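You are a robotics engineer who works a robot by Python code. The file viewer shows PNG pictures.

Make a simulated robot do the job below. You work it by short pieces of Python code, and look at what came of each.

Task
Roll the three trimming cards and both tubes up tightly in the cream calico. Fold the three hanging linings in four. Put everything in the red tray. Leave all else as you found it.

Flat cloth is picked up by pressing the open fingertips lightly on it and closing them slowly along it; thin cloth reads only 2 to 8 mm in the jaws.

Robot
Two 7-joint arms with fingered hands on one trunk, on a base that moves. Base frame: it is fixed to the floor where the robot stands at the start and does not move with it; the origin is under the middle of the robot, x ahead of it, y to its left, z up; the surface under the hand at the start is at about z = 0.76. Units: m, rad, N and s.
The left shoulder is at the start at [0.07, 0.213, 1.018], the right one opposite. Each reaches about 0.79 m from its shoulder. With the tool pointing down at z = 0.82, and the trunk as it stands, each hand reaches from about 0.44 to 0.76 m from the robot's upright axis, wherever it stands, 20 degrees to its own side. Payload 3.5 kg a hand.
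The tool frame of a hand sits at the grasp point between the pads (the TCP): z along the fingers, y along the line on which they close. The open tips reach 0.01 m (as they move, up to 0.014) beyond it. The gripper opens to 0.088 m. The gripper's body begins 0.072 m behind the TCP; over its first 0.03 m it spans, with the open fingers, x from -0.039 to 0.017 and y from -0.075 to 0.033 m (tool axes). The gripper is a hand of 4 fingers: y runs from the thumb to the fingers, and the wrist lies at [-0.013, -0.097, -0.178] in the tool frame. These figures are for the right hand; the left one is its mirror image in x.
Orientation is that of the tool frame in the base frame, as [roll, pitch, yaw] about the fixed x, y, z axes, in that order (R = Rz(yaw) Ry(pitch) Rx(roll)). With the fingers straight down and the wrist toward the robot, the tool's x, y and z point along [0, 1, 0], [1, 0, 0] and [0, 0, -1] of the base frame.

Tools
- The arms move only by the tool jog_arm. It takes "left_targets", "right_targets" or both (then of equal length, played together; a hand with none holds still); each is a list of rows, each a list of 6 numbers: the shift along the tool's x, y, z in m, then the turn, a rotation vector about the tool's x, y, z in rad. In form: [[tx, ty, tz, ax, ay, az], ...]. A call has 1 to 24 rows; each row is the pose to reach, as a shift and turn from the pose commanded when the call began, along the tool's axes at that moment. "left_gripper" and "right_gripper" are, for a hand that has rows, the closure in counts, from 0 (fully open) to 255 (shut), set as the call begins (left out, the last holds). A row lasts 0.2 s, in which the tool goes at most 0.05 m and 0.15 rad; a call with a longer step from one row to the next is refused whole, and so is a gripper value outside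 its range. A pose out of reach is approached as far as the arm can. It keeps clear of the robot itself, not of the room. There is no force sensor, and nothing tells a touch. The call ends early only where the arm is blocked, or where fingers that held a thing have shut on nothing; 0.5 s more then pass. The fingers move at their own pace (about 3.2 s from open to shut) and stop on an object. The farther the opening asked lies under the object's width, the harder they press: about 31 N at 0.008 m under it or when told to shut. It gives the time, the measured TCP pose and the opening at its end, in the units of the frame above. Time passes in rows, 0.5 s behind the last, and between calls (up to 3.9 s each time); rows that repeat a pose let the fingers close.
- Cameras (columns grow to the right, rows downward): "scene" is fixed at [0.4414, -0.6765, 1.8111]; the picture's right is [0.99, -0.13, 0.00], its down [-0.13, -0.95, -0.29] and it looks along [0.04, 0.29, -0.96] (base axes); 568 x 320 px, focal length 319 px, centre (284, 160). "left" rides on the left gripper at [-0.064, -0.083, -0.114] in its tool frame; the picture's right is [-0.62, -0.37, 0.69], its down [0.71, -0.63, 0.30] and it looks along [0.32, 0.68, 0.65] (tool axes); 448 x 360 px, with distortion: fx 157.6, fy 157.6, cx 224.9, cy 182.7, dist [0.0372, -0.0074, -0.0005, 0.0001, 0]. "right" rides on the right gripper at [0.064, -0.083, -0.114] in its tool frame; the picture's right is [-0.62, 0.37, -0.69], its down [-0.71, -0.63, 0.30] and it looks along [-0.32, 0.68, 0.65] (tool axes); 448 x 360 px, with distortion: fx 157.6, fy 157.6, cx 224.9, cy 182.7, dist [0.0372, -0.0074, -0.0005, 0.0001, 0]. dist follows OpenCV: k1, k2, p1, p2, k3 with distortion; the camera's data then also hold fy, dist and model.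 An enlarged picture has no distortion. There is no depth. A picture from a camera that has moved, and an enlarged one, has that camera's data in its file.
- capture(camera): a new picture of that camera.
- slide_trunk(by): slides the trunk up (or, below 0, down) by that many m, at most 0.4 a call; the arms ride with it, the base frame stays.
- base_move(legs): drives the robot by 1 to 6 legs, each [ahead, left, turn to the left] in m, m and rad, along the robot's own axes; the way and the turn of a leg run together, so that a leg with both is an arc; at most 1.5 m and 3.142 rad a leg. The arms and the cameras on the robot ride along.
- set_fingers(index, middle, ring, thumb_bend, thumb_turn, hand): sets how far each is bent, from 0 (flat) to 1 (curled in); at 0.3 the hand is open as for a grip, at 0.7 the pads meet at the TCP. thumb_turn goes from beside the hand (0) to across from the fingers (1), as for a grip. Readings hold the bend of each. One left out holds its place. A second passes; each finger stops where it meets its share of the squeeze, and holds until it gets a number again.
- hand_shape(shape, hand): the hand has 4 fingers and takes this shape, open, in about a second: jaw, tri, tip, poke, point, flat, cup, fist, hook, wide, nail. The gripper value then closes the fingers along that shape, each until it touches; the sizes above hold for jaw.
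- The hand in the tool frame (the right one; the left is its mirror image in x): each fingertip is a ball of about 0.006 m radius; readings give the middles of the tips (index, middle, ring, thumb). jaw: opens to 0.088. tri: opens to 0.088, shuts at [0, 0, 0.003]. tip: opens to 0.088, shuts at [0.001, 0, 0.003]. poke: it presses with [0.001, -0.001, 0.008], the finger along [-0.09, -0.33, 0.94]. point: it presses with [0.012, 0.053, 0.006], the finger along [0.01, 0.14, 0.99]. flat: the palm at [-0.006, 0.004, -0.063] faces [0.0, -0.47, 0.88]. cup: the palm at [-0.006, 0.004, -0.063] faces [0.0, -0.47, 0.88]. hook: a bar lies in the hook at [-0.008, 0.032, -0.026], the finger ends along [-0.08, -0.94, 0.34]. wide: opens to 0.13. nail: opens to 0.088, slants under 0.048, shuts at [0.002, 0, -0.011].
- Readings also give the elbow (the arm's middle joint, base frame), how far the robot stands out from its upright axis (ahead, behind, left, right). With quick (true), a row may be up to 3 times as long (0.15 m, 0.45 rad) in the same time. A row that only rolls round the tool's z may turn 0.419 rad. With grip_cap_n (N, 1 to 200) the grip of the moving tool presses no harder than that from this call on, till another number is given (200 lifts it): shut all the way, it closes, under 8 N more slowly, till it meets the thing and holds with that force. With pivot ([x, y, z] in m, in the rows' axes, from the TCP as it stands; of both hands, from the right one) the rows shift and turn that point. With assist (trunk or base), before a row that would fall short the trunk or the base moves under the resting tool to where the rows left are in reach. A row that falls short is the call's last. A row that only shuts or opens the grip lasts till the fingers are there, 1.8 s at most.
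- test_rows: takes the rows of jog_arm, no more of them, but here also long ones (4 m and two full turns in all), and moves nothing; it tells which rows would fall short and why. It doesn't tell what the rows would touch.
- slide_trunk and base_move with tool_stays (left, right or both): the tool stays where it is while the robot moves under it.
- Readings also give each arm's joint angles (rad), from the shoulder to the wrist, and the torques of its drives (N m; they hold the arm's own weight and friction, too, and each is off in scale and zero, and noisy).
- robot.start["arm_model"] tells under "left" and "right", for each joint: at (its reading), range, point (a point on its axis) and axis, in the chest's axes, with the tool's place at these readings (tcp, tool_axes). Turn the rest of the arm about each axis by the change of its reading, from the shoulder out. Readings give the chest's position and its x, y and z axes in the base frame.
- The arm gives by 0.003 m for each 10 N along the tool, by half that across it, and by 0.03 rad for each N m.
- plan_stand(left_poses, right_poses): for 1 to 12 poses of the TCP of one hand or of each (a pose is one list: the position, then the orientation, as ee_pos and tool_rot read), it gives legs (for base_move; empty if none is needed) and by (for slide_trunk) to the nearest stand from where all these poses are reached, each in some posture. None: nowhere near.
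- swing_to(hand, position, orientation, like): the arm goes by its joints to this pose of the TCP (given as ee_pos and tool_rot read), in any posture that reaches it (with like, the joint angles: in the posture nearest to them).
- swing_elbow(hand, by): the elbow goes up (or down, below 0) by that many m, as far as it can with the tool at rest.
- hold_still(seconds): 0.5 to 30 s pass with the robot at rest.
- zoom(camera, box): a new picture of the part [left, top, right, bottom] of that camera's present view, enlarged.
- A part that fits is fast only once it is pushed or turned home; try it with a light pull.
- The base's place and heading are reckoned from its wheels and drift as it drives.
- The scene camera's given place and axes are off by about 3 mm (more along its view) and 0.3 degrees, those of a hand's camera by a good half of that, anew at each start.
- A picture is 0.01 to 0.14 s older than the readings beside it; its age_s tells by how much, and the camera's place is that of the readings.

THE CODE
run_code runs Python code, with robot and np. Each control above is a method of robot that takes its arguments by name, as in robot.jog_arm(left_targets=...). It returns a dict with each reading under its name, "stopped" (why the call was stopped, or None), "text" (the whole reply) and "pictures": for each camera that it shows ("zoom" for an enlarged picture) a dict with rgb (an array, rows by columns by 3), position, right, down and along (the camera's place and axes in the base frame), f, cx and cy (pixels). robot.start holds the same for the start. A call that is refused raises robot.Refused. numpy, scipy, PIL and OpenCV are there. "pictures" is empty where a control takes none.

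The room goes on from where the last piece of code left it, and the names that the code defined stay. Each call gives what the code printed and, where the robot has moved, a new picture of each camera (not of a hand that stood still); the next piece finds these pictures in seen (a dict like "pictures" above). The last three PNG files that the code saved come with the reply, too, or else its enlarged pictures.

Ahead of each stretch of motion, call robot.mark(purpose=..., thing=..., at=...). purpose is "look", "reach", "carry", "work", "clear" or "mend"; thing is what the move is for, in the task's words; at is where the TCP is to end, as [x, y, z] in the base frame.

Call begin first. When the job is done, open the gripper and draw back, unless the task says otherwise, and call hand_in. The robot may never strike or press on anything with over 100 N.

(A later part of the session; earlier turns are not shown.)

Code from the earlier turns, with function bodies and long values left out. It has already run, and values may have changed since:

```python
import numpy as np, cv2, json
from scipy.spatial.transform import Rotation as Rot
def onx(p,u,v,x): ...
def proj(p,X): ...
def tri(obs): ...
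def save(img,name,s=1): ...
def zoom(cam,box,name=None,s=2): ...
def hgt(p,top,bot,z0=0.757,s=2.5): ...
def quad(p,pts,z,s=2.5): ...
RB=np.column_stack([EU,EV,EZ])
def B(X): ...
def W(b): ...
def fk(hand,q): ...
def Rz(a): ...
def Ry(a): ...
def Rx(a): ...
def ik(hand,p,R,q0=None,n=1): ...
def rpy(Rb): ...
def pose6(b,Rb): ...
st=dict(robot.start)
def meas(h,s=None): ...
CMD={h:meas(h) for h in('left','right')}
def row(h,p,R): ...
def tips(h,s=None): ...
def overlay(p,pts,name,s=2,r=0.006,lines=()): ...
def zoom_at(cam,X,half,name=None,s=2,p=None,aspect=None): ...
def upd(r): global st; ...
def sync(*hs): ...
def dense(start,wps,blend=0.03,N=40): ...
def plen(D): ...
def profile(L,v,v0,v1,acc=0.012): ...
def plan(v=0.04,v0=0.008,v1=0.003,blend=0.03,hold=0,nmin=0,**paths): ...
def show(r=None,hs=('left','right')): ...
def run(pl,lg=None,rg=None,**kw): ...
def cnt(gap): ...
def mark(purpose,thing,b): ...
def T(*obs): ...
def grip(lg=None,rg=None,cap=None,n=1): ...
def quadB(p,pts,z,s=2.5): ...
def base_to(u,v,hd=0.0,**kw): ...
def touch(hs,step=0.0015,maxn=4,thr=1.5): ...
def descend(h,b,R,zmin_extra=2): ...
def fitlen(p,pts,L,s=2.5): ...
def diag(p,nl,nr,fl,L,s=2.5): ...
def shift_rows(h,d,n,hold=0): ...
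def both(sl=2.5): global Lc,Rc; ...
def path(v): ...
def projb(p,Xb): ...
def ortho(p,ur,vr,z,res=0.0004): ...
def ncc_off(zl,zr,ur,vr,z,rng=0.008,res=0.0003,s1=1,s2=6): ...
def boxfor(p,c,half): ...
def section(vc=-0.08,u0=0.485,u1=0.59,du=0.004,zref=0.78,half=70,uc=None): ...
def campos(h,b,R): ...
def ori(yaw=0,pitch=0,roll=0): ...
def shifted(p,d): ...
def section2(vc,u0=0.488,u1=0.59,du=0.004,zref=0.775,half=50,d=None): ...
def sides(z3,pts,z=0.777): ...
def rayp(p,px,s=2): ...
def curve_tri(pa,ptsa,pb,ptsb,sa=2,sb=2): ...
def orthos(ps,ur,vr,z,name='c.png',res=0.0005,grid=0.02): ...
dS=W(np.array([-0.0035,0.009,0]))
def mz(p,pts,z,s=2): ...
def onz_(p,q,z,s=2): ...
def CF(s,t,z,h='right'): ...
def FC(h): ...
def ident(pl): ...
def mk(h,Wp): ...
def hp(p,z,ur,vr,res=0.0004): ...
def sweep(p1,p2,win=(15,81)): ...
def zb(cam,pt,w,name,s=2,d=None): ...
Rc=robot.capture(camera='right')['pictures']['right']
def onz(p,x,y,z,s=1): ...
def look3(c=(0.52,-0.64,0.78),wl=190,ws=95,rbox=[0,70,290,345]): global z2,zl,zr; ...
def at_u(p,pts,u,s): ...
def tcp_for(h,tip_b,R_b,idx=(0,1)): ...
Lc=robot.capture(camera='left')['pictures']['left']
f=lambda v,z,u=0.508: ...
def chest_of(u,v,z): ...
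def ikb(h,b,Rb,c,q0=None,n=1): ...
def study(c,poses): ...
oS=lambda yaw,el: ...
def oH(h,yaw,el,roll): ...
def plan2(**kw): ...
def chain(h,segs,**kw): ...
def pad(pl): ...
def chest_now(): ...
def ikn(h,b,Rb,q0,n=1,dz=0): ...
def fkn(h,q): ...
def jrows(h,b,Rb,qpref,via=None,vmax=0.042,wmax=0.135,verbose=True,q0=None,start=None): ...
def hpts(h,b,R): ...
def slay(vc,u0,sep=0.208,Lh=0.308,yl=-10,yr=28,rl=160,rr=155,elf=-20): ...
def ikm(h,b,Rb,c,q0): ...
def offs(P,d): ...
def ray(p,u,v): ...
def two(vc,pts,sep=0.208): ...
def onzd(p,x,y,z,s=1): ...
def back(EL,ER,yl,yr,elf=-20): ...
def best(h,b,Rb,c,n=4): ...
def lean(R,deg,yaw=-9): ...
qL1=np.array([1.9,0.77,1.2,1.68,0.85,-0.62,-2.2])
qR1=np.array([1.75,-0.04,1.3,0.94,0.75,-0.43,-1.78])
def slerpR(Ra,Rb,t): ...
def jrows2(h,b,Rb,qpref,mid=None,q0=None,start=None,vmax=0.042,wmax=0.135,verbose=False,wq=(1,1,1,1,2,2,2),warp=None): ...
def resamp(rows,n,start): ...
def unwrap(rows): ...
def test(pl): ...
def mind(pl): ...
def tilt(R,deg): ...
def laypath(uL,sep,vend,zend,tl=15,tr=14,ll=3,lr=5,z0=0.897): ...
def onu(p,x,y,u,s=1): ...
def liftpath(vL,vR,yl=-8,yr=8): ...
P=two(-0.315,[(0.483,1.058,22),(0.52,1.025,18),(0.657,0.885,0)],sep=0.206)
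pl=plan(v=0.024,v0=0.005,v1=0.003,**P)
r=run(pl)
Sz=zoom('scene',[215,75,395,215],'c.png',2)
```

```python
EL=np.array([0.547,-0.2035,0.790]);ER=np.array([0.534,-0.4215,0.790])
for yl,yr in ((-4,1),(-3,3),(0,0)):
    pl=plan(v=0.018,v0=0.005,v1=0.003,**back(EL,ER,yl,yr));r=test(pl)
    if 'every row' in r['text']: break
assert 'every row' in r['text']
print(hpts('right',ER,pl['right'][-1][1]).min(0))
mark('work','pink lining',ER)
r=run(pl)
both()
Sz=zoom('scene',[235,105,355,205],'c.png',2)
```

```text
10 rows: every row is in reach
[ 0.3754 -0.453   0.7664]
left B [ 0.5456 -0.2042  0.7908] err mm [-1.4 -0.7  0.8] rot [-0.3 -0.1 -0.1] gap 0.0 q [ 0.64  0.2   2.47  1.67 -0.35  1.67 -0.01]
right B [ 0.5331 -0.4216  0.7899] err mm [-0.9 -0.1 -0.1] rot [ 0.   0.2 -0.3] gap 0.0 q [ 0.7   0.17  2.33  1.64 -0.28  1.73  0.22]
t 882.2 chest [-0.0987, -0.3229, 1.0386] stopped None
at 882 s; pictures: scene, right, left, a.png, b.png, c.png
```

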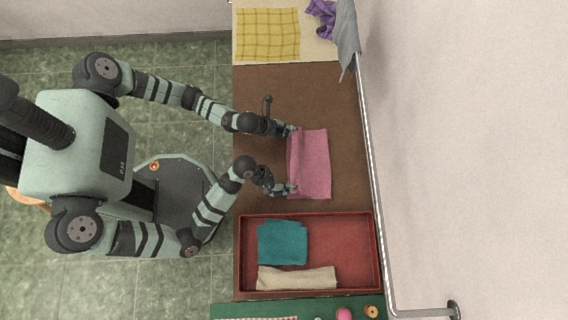

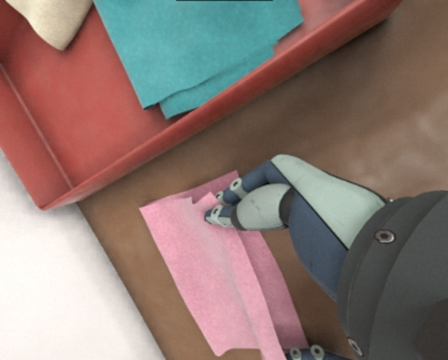

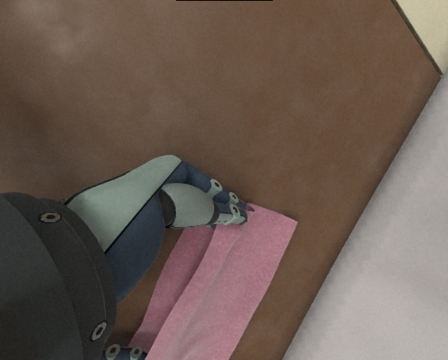

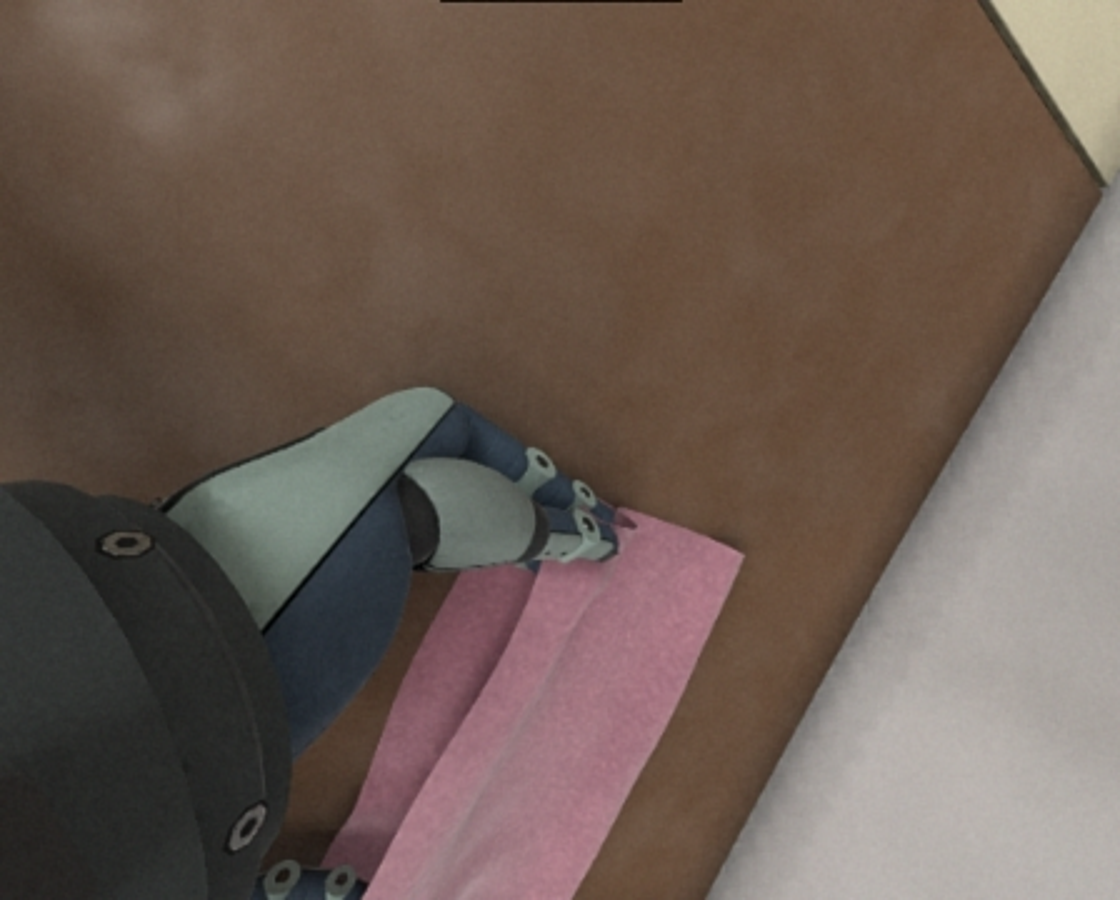

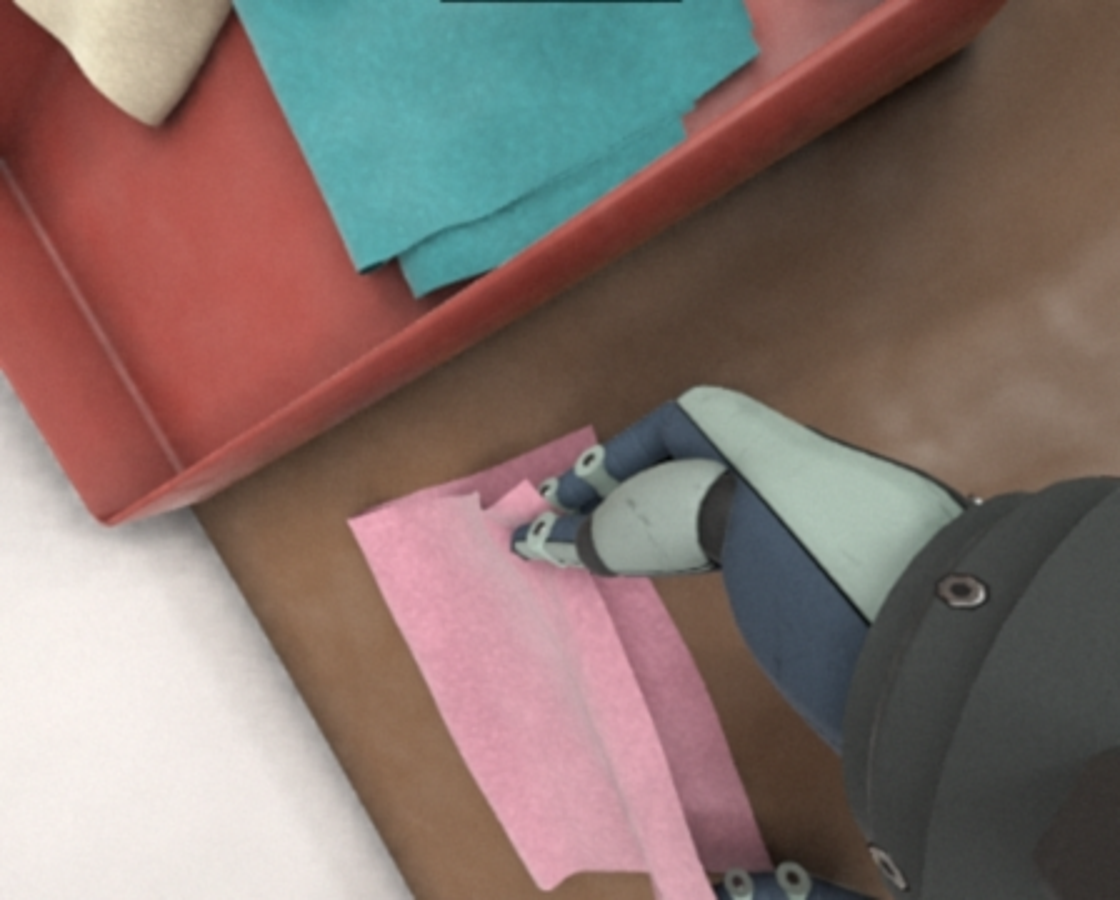

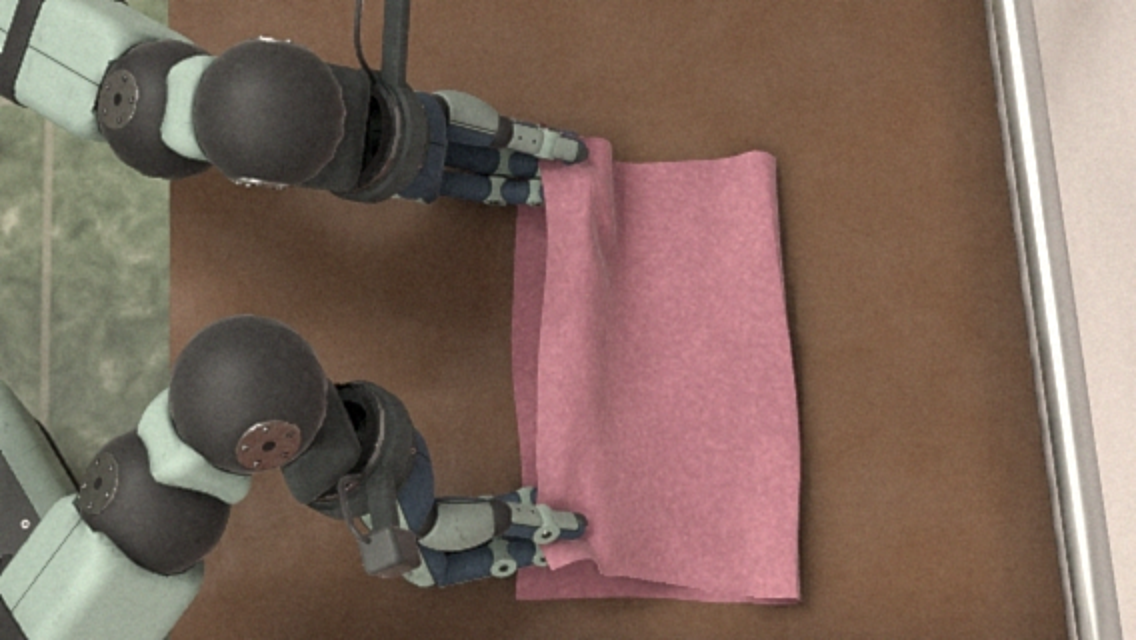

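```python
mark('work','pink lining',ER+[-0.012,0,0])
r=run({'left':shift_rows('left',np.array([-0.014,0,-0.001]),2),'right':shift_rows('right',np.array([-0.012,-0.001,-0.001]),2)})
mark('clear','pink lining',(0.46,-0.425,0.83))
pL,RLc=B(CMD['left'][0]),RB.T@CMD['left'][1];pR,RRc=B(CMD['right'][0]),RB.T@CMD['right'][1]
pl=plan(v=0.016,v0=0.004,v1=0.004,blend=0.015,left=[(pL+[-0.028,0.002,0.003],RLc),(pL+[-0.06,0.008,0.04],RLc)],right=[(pR+[-0.028,0.0,0.003],RRc),(pR+[-0.06,-0.002,0.04],RRc)])
pl={h:[CMD[h]]*3+pl[h] for h in pl}
r=test(pl)
if 'every row' in r['text']:
    r=run(pl,lg=cnt(0.016),rg=cnt(0.016))
    both();Sz=zoom('scene',[235,105,355,205],'c.png',2)
```

```text
left B [ 0.5309 -0.2045  0.7889] err mm [-2.1 -1.  -0.1] rot [-0.3 -0.1 -0.1] gap 0.0 q [ 0.61  0.23  2.43  1.74 -0.36  1.7   0.01]
right B [ 0.521  -0.4227  0.7887] err mm [-1.  -0.2 -0.3] rot [-0.1  0.1 -0.3] gap 0.0 q [ 0.69  0.19  2.3   1.69 -0.29  1.76  0.24]
t 883.1 chest [-0.0989, -0.323, 1.0386] stopped None
9 rows: every row is in reach
left B [ 0.4717 -0.1958  0.8297] err mm [-1.3 -0.3  0.7] rot [-0.3 -0.1  0. ] gap 0.017 q [ 0.64  0.37  2.33  2.04 -0.45  1.93  0.06]
right B [ 0.4613 -0.4245  0.8288] err mm [-0.7 -0.  -0.2] rot [-0.1  0.1 -0.4] gap 0.015 q [ 0.7   0.28  2.23  1.98 -0.3   2.    0.31]
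t 886.1 chest [-0.0992, -0.3229, 1.0377] stopped None
at 886 s; pictures: scene, right, left, a.png, b.png, c.png
```

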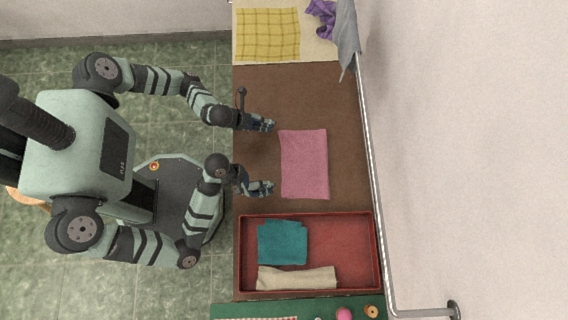

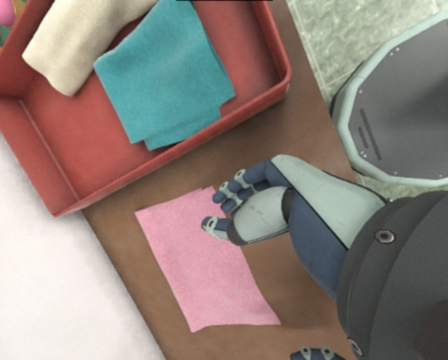

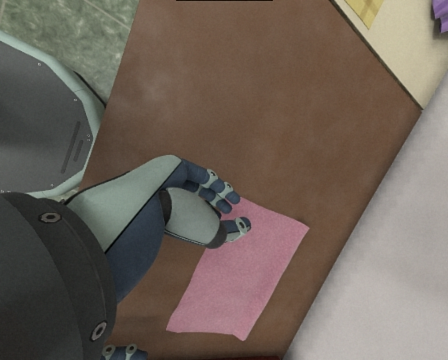

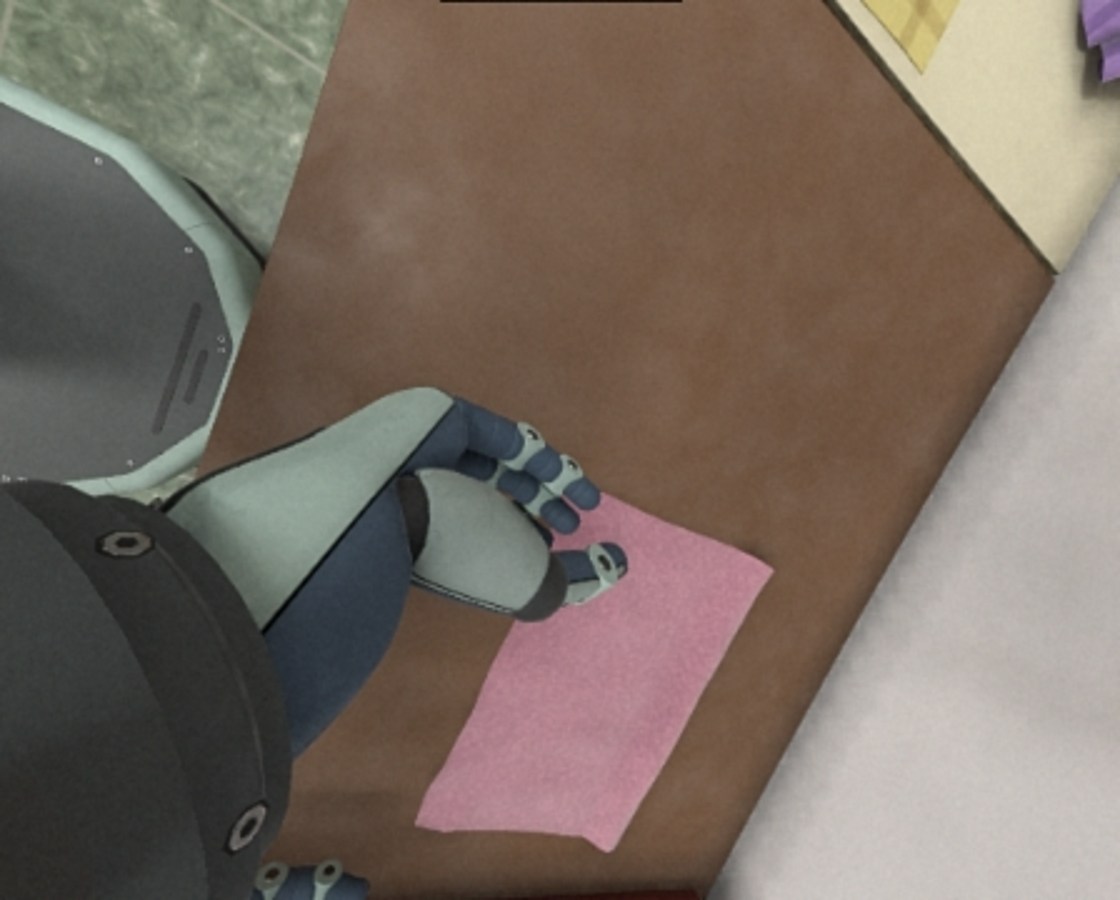

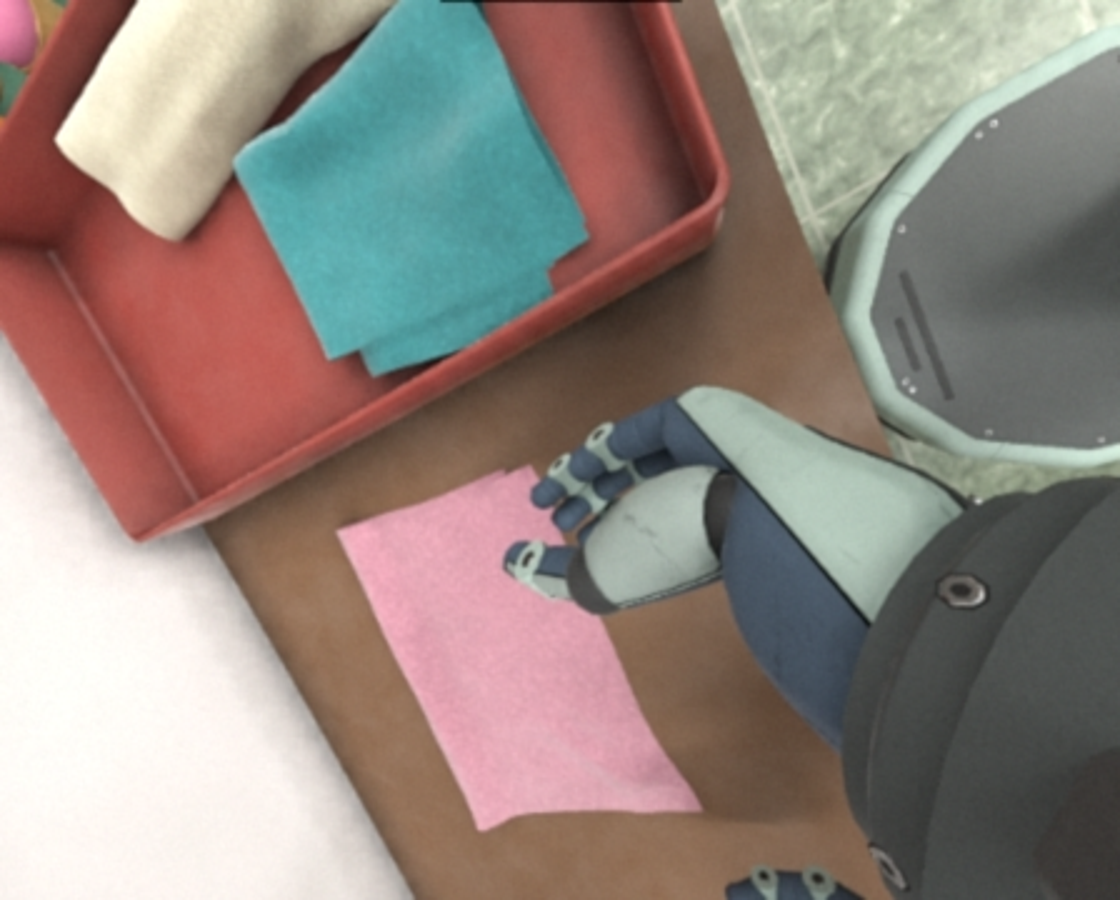

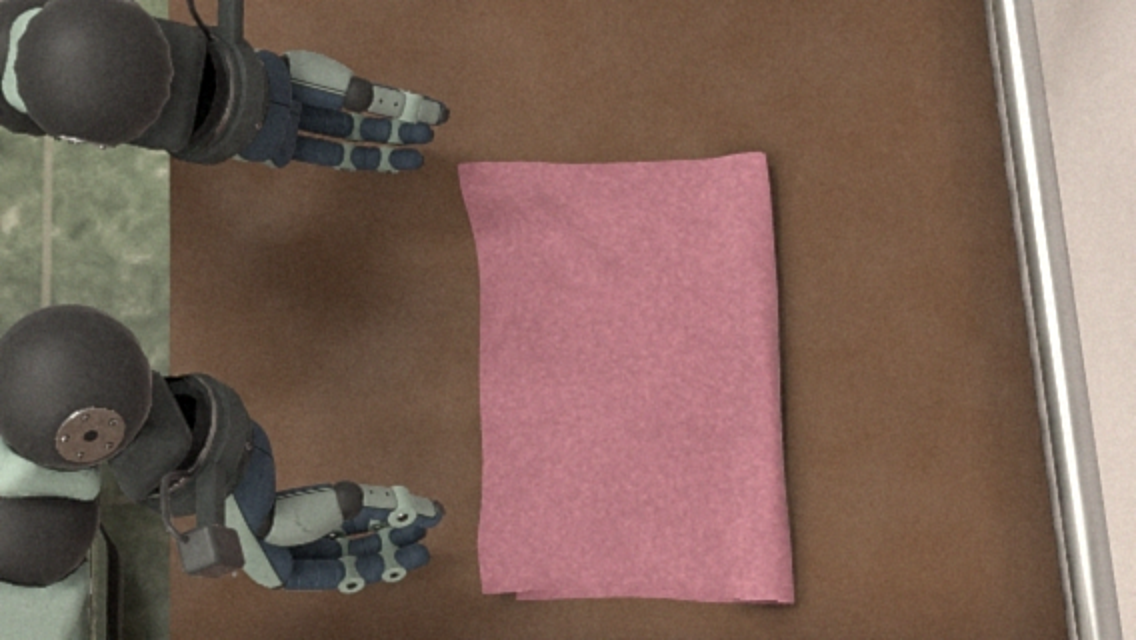

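```python
Ss=shifted(Sz,dS)
C={'NL':(458,163),'FL':(766,153),'FR':(794,602),'NR':(481,593),'NRlow':(517,600),'Lm':(620,163),'Rm':(640,598),'Fm':(780,380),'Nm':(480,380)}
Cs={k:np.array(onz(Ss,*xy,0.764,2)) for k,xy in C.items()};print(Cs)
b0=B([*st['robot x, y, heading'][:2],0]);BU,BV=0.06,-0.44;dB=np.array([BU,BV,0])-b0;print(dB)
PN=np.array([0.538,-0.315,0.768]);PF=np.array([0.635,-0.324,0.768])
RN=lean(ori(-93),2,-3);RF=tilt(lean(ori(87),2,-3),1.5)
c=chest_of(BU,BV,1.038)
for h,b,Rb,q in (('left',PN,RN,qL1),('right',PF,RF,qR1),('left',np.array([0.605,-0.62,0.78]),tilt(lean(ori(-90),12,0),5),qL1),('right',np.array([0.702,-0.626,0.78]),tilt(lean(ori(90),10,0),12),qR1)):
    print(h,b,[np.round(x,2) for x in ikm(h,b,Rb,c,q)])
rl,_=jrows2('left',PN+[0,0,0.085]-dB,RN,qL1,mid=(0.48,-0.15,0.90))
rr_,_=jrows2('right',PF+[0,0,0.085]-dB,RF,np.array([1.9,-0.15,0.9,1.0,0.3,-0.5,-1.35]),mid=(0.53,-0.36,0.90),verbose=True)
n=max(len(rl),len(rr_))
pl={'left':resamp(rl,n,CMD['left']),'right':resamp(rr_,n,CMD['right'])};r=test(pl);print(min(mind(pl)))
```

```text
{'NL': array([ 0.493, -0.195,  0.764]), 'FL': array([ 0.663, -0.197,  0.764]), 'FR': array([ 0.656, -0.447,  0.764]), 'NR': array([ 0.495, -0.435,  0.764]), 'NRlow': array([ 0.513, -0.44 ,  0.764]), 'Lm': array([ 0.582, -0.199,  0.764]), 'Rm': array([ 0.577, -0.442,  0.764]), 'Fm': array([ 0.659, -0.328,  0.764]), 'Nm': array([ 0.499, -0.32 ,  0.764])}
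[ 0.1341 -0.1088  0.    ]
left [ 0.538 -0.315  0.768] [np.float64(0.0), array([ 1.73,  0.75,  1.19,  1.68,  0.73, -0.46, -2.13]), np.float64(0.73), np.int64(5)]
right [ 0.635 -0.324  0.768] [np.float64(0.0), array([ 1.65, -0.12,  1.04,  0.79,  0.48, -0.65, -1.74]), np.float64(0.28), np.int64(2)]
left [ 0.605 -0.62   0.78 ] [np.float64(0.0), array([ 1.67, -0.29,  1.19,  0.8 ,  0.71, -0.38, -1.88]), np.float64(0.11), np.int64(2)]
right [ 0.702 -0.626  0.78 ] [np.float64(0.0), array([ 1.59,  0.45,  1.03,  0.67,  0.4 , -1.09, -2.27]), np.float64(0.63), np.int64(4)]
right e 0.0000 q1 [ 1.89 -0.11  0.88  0.89  0.25 -0.78 -1.43] n 33
  tcp [ 0.467 -0.423  0.834] cam [ 0.392 -0.455  0.966] wrist [ 0.32 -0.38  0.97] elbow [ 0.2  -0.61  0.83] [ 0.71  0.31  2.21  1.99 -0.29  1.95  0.28]
  tcp [ 0.485 -0.417  0.855] cam [ 0.397 -0.447  0.979] wrist [ 0.31 -0.4   0.96] elbow [ 0.2  -0.64  0.85] [ 0.76  0.43  2.12  2.04 -0.25  1.73  0.13]
  tcp [ 0.502 -0.408  0.873] cam [ 0.402 -0.435  0.987] wrist [ 0.31 -0.42  0.94] elbow [ 0.2  -0.68  0.87] [ 0.84  0.57  2.01  2.05 -0.2   1.48 -0.04]
  tcp [ 0.514 -0.396  0.885] cam [ 0.404 -0.423  0.991] wrist [ 0.32 -0.44  0.93] elbow [ 0.2  -0.71  0.9 ] [ 0.96  0.68  1.88  2.04 -0.15  1.22 -0.2 ]
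  tcp [ 0.524 -0.381  0.895] cam [ 0.406 -0.411  0.991] wrist [ 0.34 -0.46  0.93] elbow [ 0.21 -0.72  0.94] [ 1.11  0.75  1.74  1.98 -0.1   0.94 -0.37]
  tcp [ 0.529 -0.363  0.9  ] cam [ 0.408 -0.401  0.988] wrist [ 0.37 -0.48  0.94] elbow [ 0.22 -0.73  0.97] [ 1.29  0.78  1.59  1.89 -0.04  0.64 -0.53]
  tcp [ 0.532 -0.342  0.9  ] cam [ 0.411 -0.392  0.983] wrist [ 0.4  -0.49  0.95] elbow [ 0.23 -0.72  1.01] [ 1.47  0.74  1.44  1.76  0.03  0.35 -0.7 ]
  tcp [ 0.531 -0.318  0.897] cam [ 0.416 -0.38   0.98 ] wrist [ 0.44 -0.48  0.98] elbow [ 0.25 -0.69  1.05] [ 1.66  0.62  1.28  1.61  0.09  0.06 -0.87]
  tcp [ 0.526 -0.292  0.889] cam [ 0.421 -0.363  0.978] wrist [ 0.47 -0.45  1.  ] elbow [ 0.27 -0.65  1.09] [ 1.81  0.45  1.13  1.43  0.15 -0.2  -1.02]
  tcp [ 0.518 -0.262  0.877] cam [ 0.426 -0.339  0.975] wrist [ 0.49 -0.4   1.02] elbow [ 0.28 -0.58  1.12] [ 1.89  0.22  1.01  1.22  0.2  -0.46 -1.19]
  tcp [ 0.506 -0.228  0.86 ] cam [ 0.429 -0.309  0.967] wrist [ 0.5  -0.34  1.03] elbow [ 0.28 -0.51  1.12] [ 1.9  -0.03  0.91  0.98  0.24 -0.7  -1.36]
  tcp [ 0.501 -0.215  0.853] cam [ 0.429 -0.297  0.963] wrist [ 0.5  -0.32  1.03] elbow [ 0.28 -0.49  1.11] [ 1.89 -0.11  0.88  0.89  0.25 -0.78 -1.43]
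34 rows: every row is in reach
0.097
at 886 s; pictures: scene
```

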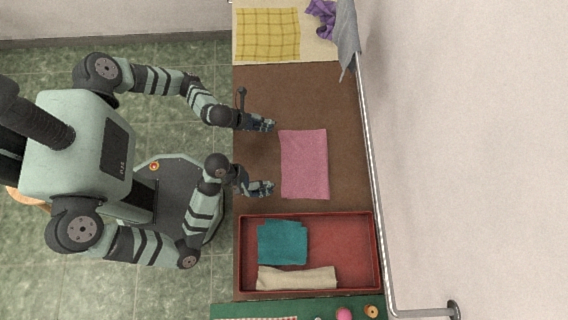

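```python
mark('reach','pink lining',PF+[0,0,0.085])
r=run(pl,lg=cnt(0.038),rg=cnt(0.040))
if not r['stopped']:
    r=base_to(BU,BV)
    both();Sz=zoom('scene',[235,105,355,205],'c.png',2)
    print(st['left_fingertips'],st['right_fingertips'])
```

```text
Traceback (most recent call last):
  File "code392", line 2, in <module>
    r=run(pl,lg=cnt(0.038),rg=cnt(0.040))
  File "code13", line 58, in run
    r=upd(robot.jog_arm(**args,**kw))
          ~~~~~~~~~~~~~^^^^^^^^^^^^^
Refused: row 11 steps farther than a row can; nothing moved
at 886 s; pictures: scene
```

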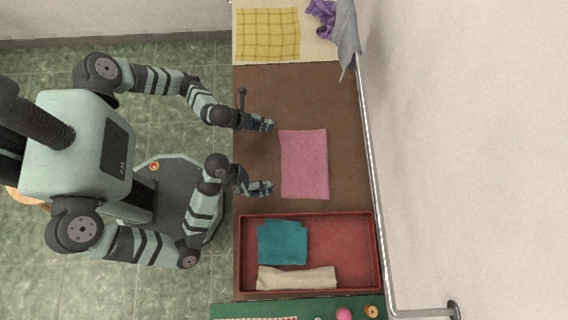

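```python
def maxstep(pl):
    o=[]
    for h in pl:
        R_=[CMD[h]]+pl[h];o.append((max(np.linalg.norm(a[0]-b[0]) for a,b in zip(R_[:-1],R_[1:])),max(Rot.from_matrix(a[1].T@b[1]).magnitude() for a,b in zip(R_[:-1],R_[1:]))))
    return np.round(o,3)
print(maxstep(pl))
pl={'left':resamp(rl,n+3,CMD['left']),'right':resamp(rr_,n+3,CMD['right'])};print(maxstep(pl));r=test(pl);assert 'every row' in r['text'] and maxstep(pl)[:,1].max()<0.145
r=run(pl,lg=cnt(0.038),rg=cnt(0.040))
if not r['stopped']:
    r=base_to(BU,BV)
    both();Sz=zoom('scene',[235,105,355,205],'c.png',2)
    print(st['left_fingertips'],st['right_fingertips'])
```

```text
[[0.012 0.158]
 [0.015 0.14 ]]
[[0.01  0.145]
 [0.012 0.13 ]]
37 rows: every row is in reach
Traceback (most recent call last):
  File "code393", line 7, in <module>
    pl={'left':resamp(rl,n+3,CMD['left']),'right':resamp(rr_,n+3,CMD['right'])};print(maxstep(pl));r=test(pl);assert 'every row' in r['text'] and maxstep(pl)[:,1].max()<0.145
                                                                                                                     ^^^^^^^^^^^^^^^^^^^^^^^^^^^^^^^^^^^^^^^^^^^^^^^^^^^^^^^^^
AssertionError
at 886 s; pictures: scene
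```

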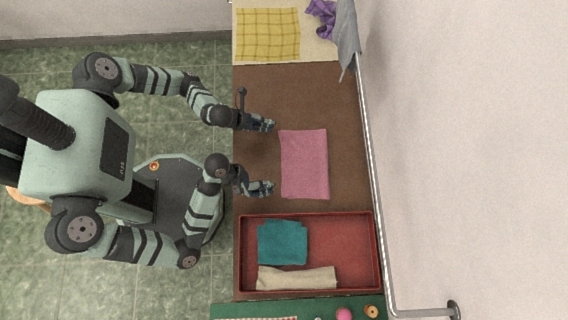

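```python
def even(rows,n,start):
    R_=[start]+rows
    d=np.array([max(np.linalg.norm(a[0]-b[0])/0.045,Rot.from_matrix(a[1].T@b[1]).magnitude()/0.14)+1e-6 for a,b in zip(R_[:-1],R_[1:])]);S=np.r_[0,np.cumsum(d)]
    w=np.minimum(1,np.minimum(np.arange(1,n+1)/2.5,np.arange(n,0,-1)/3.0));fr=np.cumsum(w)/w.sum();out=[]
    for t in np.interp(fr*S[-1],S,np.arange(len(R_))):
        i=min(int(t),len(rows)-1);f=t-i
        out.append((R_[i][0]*(1-f)+R_[i+1][0]*f,slerpR(R_[i][1],R_[i+1][1],f)))
    return out
def pair(rl,rr_):
    for n in range(max(len(rl),len(rr_))-2,80):
        pl={'left':even(rl,n,CMD['left']),'right':even(rr_,n,CMD['right'])};m=maxstep(pl)
        if m[:,1].max()<0.138 and m[:,0].max()<0.045: return pl
pl=pair(rl,rr_);print(maxstep(pl),min(mind(pl)));r=test(pl);assert 'every row' in r['text']
r=run(pl,lg=cnt(0.038),rg=cnt(0.040))
if not r['stopped']:
    r=base_to(BU,BV)
    both();Sz=zoom('scene',[235,105,355,205],'c.png',2)
    print(st['left_fingertips'],st['right_fingertips'])
```

```text
[[0.013 0.137]
 [0.016 0.131]] 0.097
33 rows: every row is in reach
left B [ 0.4026 -0.2052  0.8533] err mm [-1.3  1.1  0.3] rot [-0.3 -0.1  0.2] gap 0.0382 q [ 1.63  0.79  1.7   1.68  1.19 -0.44 -2.17]
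right B [ 0.5012 -0.2153  0.8527] err mm [ 0.3 -0.  -0.3] rot [ 0.1 -0.2  0. ] gap 0.0389 q [ 1.86 -0.09  1.01  0.89  0.44 -0.74 -1.58]
t 894.1 chest [-0.0982, -0.3217, 1.0384] stopped None
base [ 0.0599 -0.4401  0.    ] -0.027437038125078826
left B [ 0.5389 -0.3148  0.8532] err mm [0. 0. 0.] rot [0. 0. 0.] gap 0.0382 q [ 1.63  0.79  1.7   1.68  1.19 -0.44 -2.17]
right B [ 0.6372 -0.3244  0.8515] err mm [0. 0. 0.] rot [0. 0. 0.] gap 0.0389 q [ 1.86 -0.09  1.01  0.89  0.44 -0.74 -1.58]
t 896.0 chest [0.0285, -0.4443, 1.0384] stopped None
[[-0.0047, 0.0246, 0.0027], [0.0088, 0.0251, 0.0033], [0.0239, 0.0263, 0.0], [0.0006, -0.026, 0.0024]] [[0.0051, 0.0256, 0.0043], [-0.0094, 0.0262, 0.0036], [-0.0225, 0.0271, 0.0002], [0.0004, -0.0264, 0.0031]]
at 896 s; pictures: scene, right, left, a.png, b.png, c.png
```

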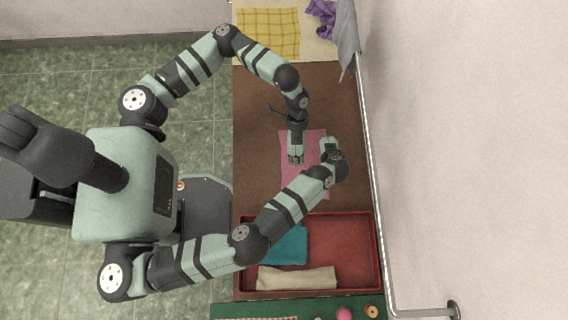

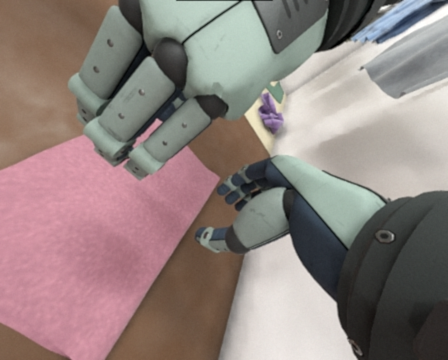

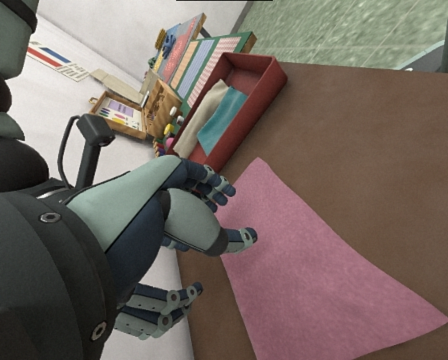

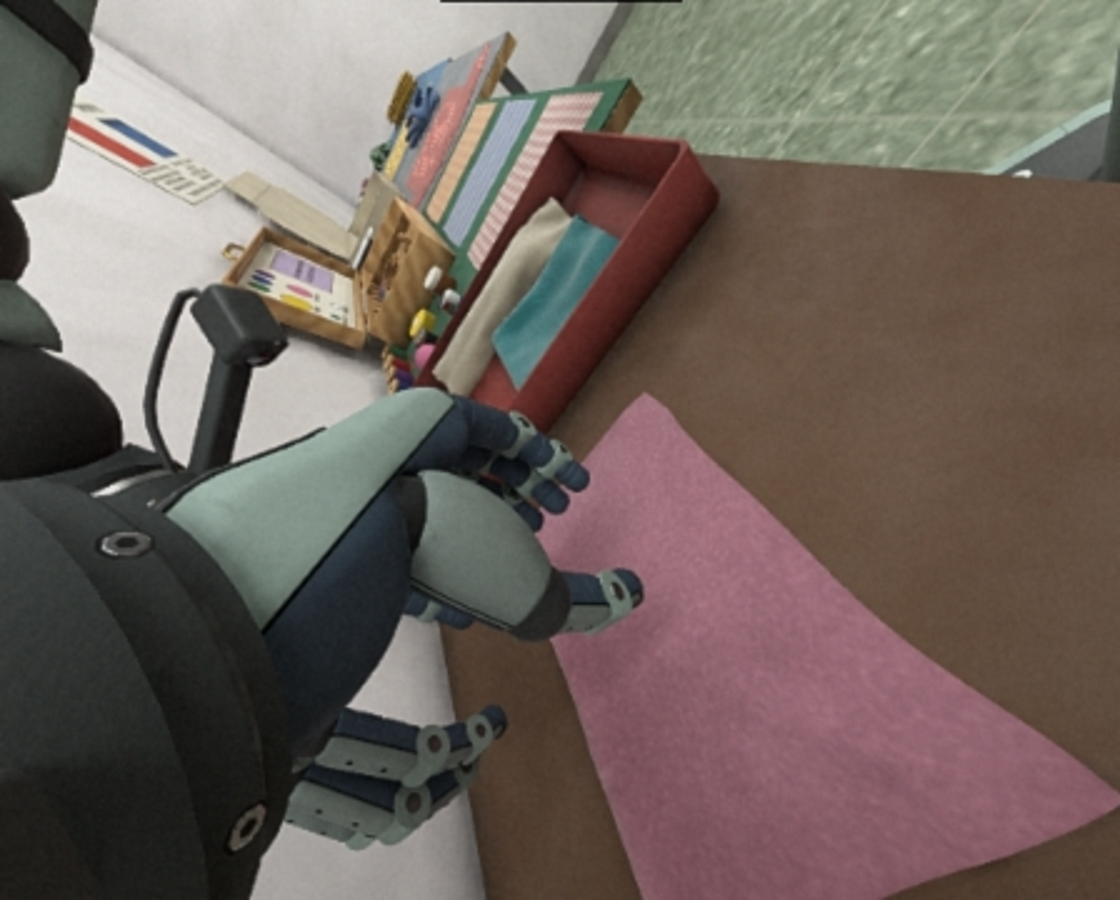

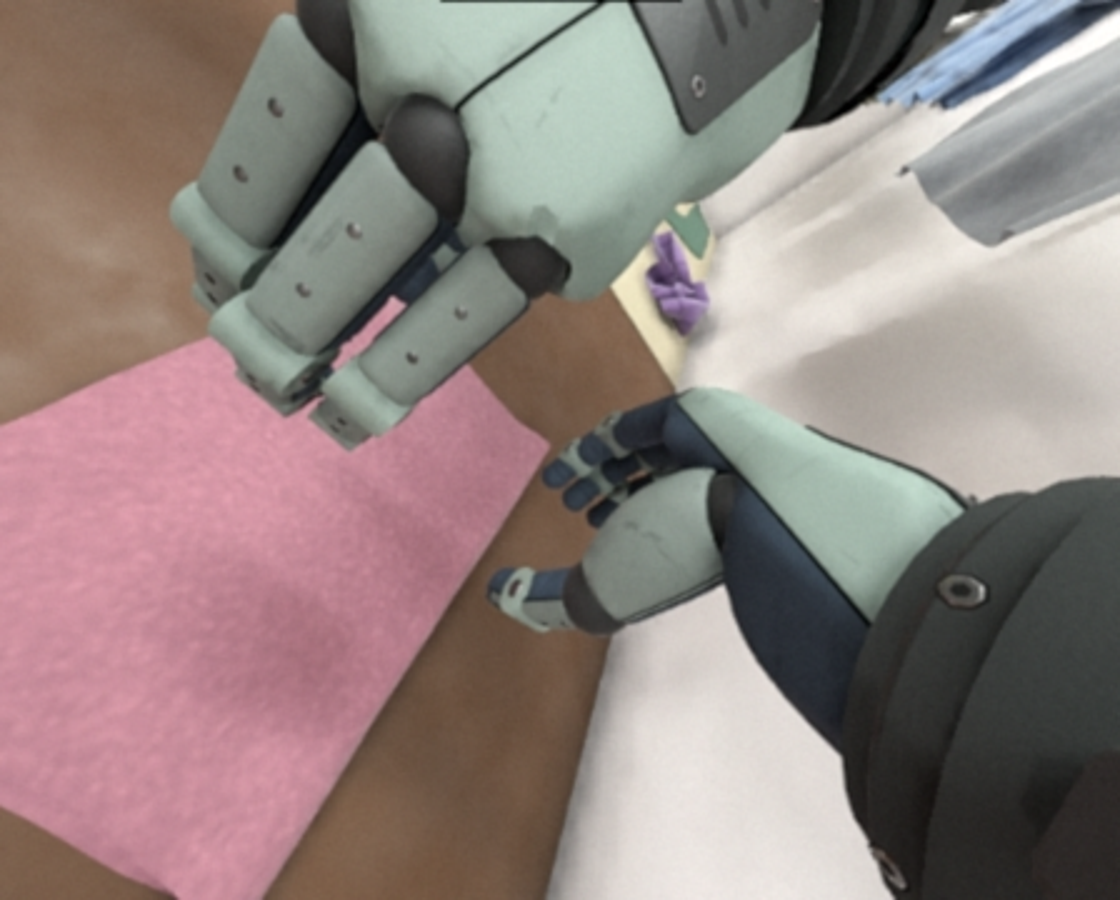

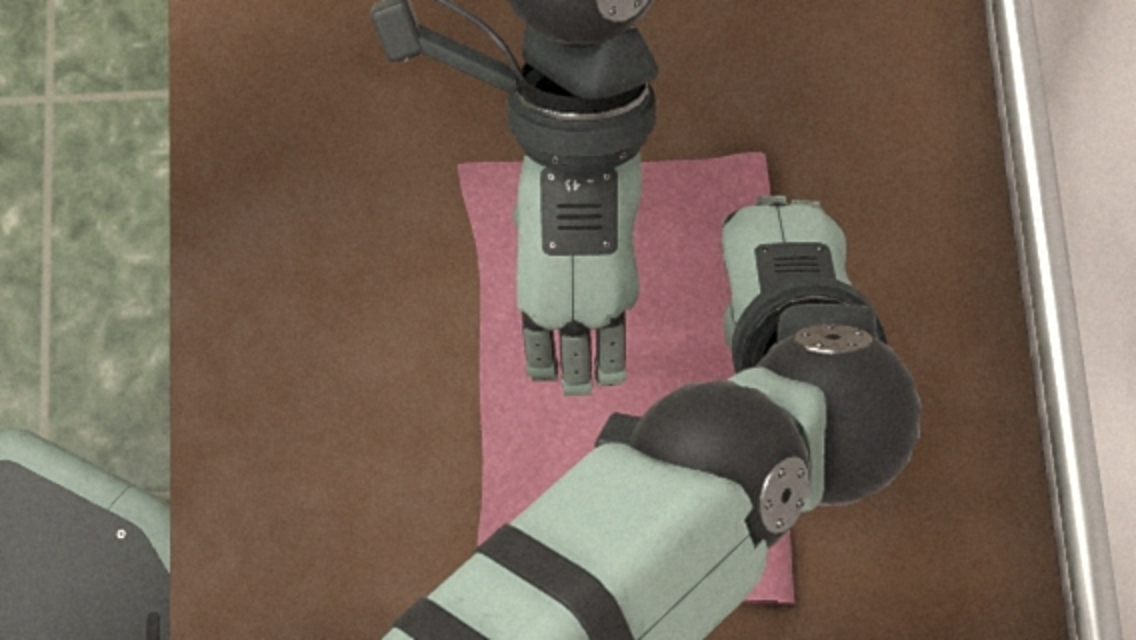

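```python
print('L: NL',onzd(Lc,1126,797,0.764,2.5),'NR',onzd(Lc,645,392,0.764,2.5),'right edge',onzd(Lc,590,455,0.764,2.5),'hem',onzd(Lc,780,522,0.764,2.5),'left edge',onzd(Lc,900,893,0.764,2.5),'fold',onzd(Lc,555,645,0.768,2.5),onzd(Lc,640,890,0.768,2.5))
print('R: FL',onzd(Rc,550,444,0.770,2.5),'left edge',onzd(Rc,472,368,0.764,2.5),'right edge',onzd(Rc,2,806,0.764,2.5),onzd(Rc,150,885,0.764,2.5),'fold',onzd(Rc,440,620,0.768,2.5),onzd(Rc,270,895,0.768,2.5),'hem',onzd(Rc,2,424,0.764,2.5),onzd(Rc,205,340,0.764,2.5))
```

```text
L: NL [ 0.4904 -0.1913  0.764 ] NR [ 0.4938 -0.4211  0.764 ] right edge [ 0.5539 -0.4246  0.764 ] hem [ 0.4974 -0.2997  0.764 ] left edge [ 0.5588 -0.1933  0.764 ] fold [ 0.6519 -0.3375  0.768 ] [ 0.6591 -0.2253  0.768 ]
R: FL [ 0.6665 -0.1976  0.77  ] left edge [ 0.5879 -0.1993  0.764 ] right edge [ 0.579  -0.4391  0.764 ] [ 0.6227 -0.4446  0.764 ] fold [ 0.6598 -0.3435  0.768 ] [ 0.6554 -0.4392  0.768 ] hem [ 0.5013 -0.3691  0.764 ] [ 0.5042 -0.3074  0.764 ]
at 896 s; pictures: none, as the robot has not moved
```

```python
RN=lean(ori(-92),2,-2);RF=tilt(lean(ori(88),0,-2),2.0)
PN=np.array([0.535,-0.315,0.7675]);PF=np.array([0.629,-0.323,0.7705])
pl=plan(v=0.025,v0=0.008,v1=0.002,left=[(PN,RN)],right=[(PF,RF)]);r=test(pl);assert 'every row' in r['text']
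mark('reach','pink lining',PF)
r=run(pl)
r=touch(['left','right'],0.002,4)
```

```text
6 rows: every row is in reach
left B [ 0.5346 -0.3145  0.7672] err mm [-0.4  0.5 -0.3] rot [-0.2  0.1 -0.1] gap 0.0382 q [ 1.45  0.8   1.64  1.66  1.05 -0.32 -2.26]
right B [ 0.6285 -0.3229  0.7706] err mm [-0.5  0.1  0.1] rot [-0.2 -0.2 -0.2] gap 0.0389 q [ 1.69 -0.12  0.95  0.84  0.35 -0.69 -1.61]
t 897.8 chest [0.0279, -0.4436, 1.0403] stopped None
left z 0.7655 lag 0.3 dtau [-0.5  0.3  0.2  0.1 -0.   0.1 -0. ] [[-0.0047, 0.0246, 0.0027], [0.0088, 0.0251, 0.0033], [0.0239, 0.0263, 0.0], [0.0006, -0.026, 0.0024]]
right z 0.769 lag 0.4 dtau [-0.2 -0.1 -0.1  0.3 -0.   0.1 -0. ] [[0.0051, 0.0256, 0.0043], [-0.0094, 0.0262, 0.0036], [-0.0225, 0.0271, 0.0002], [0.0004, -0.0264, 0.0031]]
left z 0.7647 lag 1.5 dtau [-1.  -0.3 -0.6 -0.2  0.2  0.2 -0. ] [[-0.0047, 0.0246, 0.0027], [0.0096, 0.0255, 0.0031], [0.0239, 0.0263, 0.0], [0.0006, -0.026, 0.0024]]
right z 0.7676 lag 1.0 dtau [-1.1 -0.6 -0.8 -0.2  0.1 -0.  -0. ] [[0.0051, 0.0256, 0.0043], [-0.0094, 0.0262, 0.0036], [-0.0225, 0.0271, 0.0002], [0.0004, -0.0264, 0.0031]]
at 899 s; pictures: scene, right, left
```

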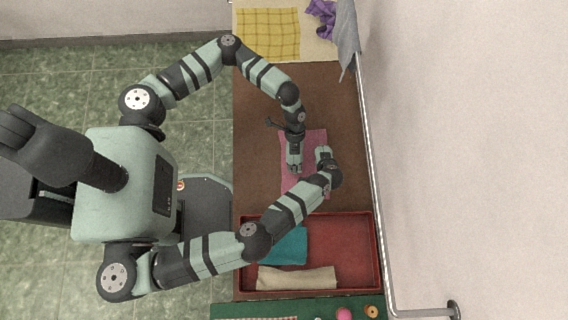

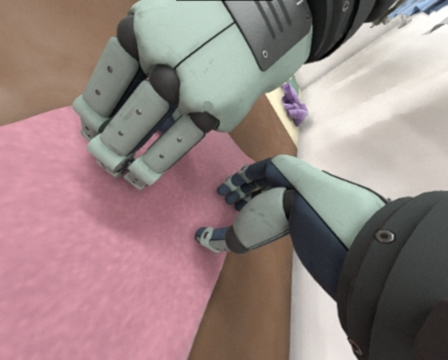

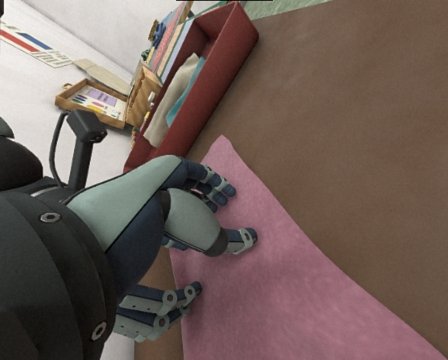

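```python
mark('work','pink lining',PF)
r=run({'left':shift_rows('left',np.array([0,0,-0.002]),1),'right':shift_rows('right',np.array([0,0,-0.003]),1)})
print(st['left_fingertips'],st['right_fingertips'])
r=grip(255,255,cap=7,n=2)
both()
Zl=zb('left',B(CMD['left'][0]),150,'a.png');Zr=zb('right',B(CMD['right'][0]),150,'b.png')
Sz=zoom('scene',[235,105,355,205],'c.png',2)
```

```text
left B [ 0.5346 -0.3151  0.7649] err mm [-0.4 -0.1  3.4] rot [ 0.  -0.1 -0.2] gap 0.0382 q [ 1.44  0.79  1.64  1.66  1.04 -0.31 -2.27]
right B [ 0.628  -0.3226  0.7672] err mm [-1.   0.4  3.7] rot [-0.4 -0.3 -0.2] gap 0.0393 q [ 1.68 -0.13  0.94  0.82  0.34 -0.7  -1.61]
t 899.7 chest [0.0263, -0.444, 1.0403] stopped None
[[-0.0047, 0.0246, 0.0027], [0.0096, 0.0255, 0.0031], [0.0239, 0.0263, 0.0], [0.0012, -0.0261, 0.0024]] [[0.0051, 0.0256, 0.0043], [-0.0094, 0.0262, 0.0036], [-0.0225, 0.0271, 0.0002], [-0.0009, -0.0269, 0.0022]]
left B [ 0.5348 -0.3151  0.7656] err mm [-0.2 -0.1  4.1] rot [-0.2 -0.2 -0.1] gap 0.0 q [ 1.44  0.79  1.64  1.66  1.04 -0.32 -2.27]
right B [ 0.6283 -0.3225  0.7671] err mm [-0.7  0.5  3.6] rot [-0.3 -0.3 -0.2] gap 0.0 q [ 1.68 -0.13  0.94  0.82  0.34 -0.7  -1.61]
t 902.2 chest [0.0261, -0.444, 1.0401] stopped None
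  tips [[-0.0051, 0.0018, 0.003], [0.0085, 0.0004, 0.0042], [0.0235, -0.0022, 0.0], [0.0005, -0.0093, 0.0029]] [0.7, 0.71, 0.72, 0.7, 1.0]
  tips [[0.005, 0.0014, 0.003], [-0.0084, -0.0011, 0.0028], [-0.0233, -0.0017, 0.0008], [0.0004, -0.0105, 0.003]] [0.71, 0.72, 0.72, 0.67, 1.0]
at 902 s; pictures: scene, right, left, a.png, b.png, c.png
```

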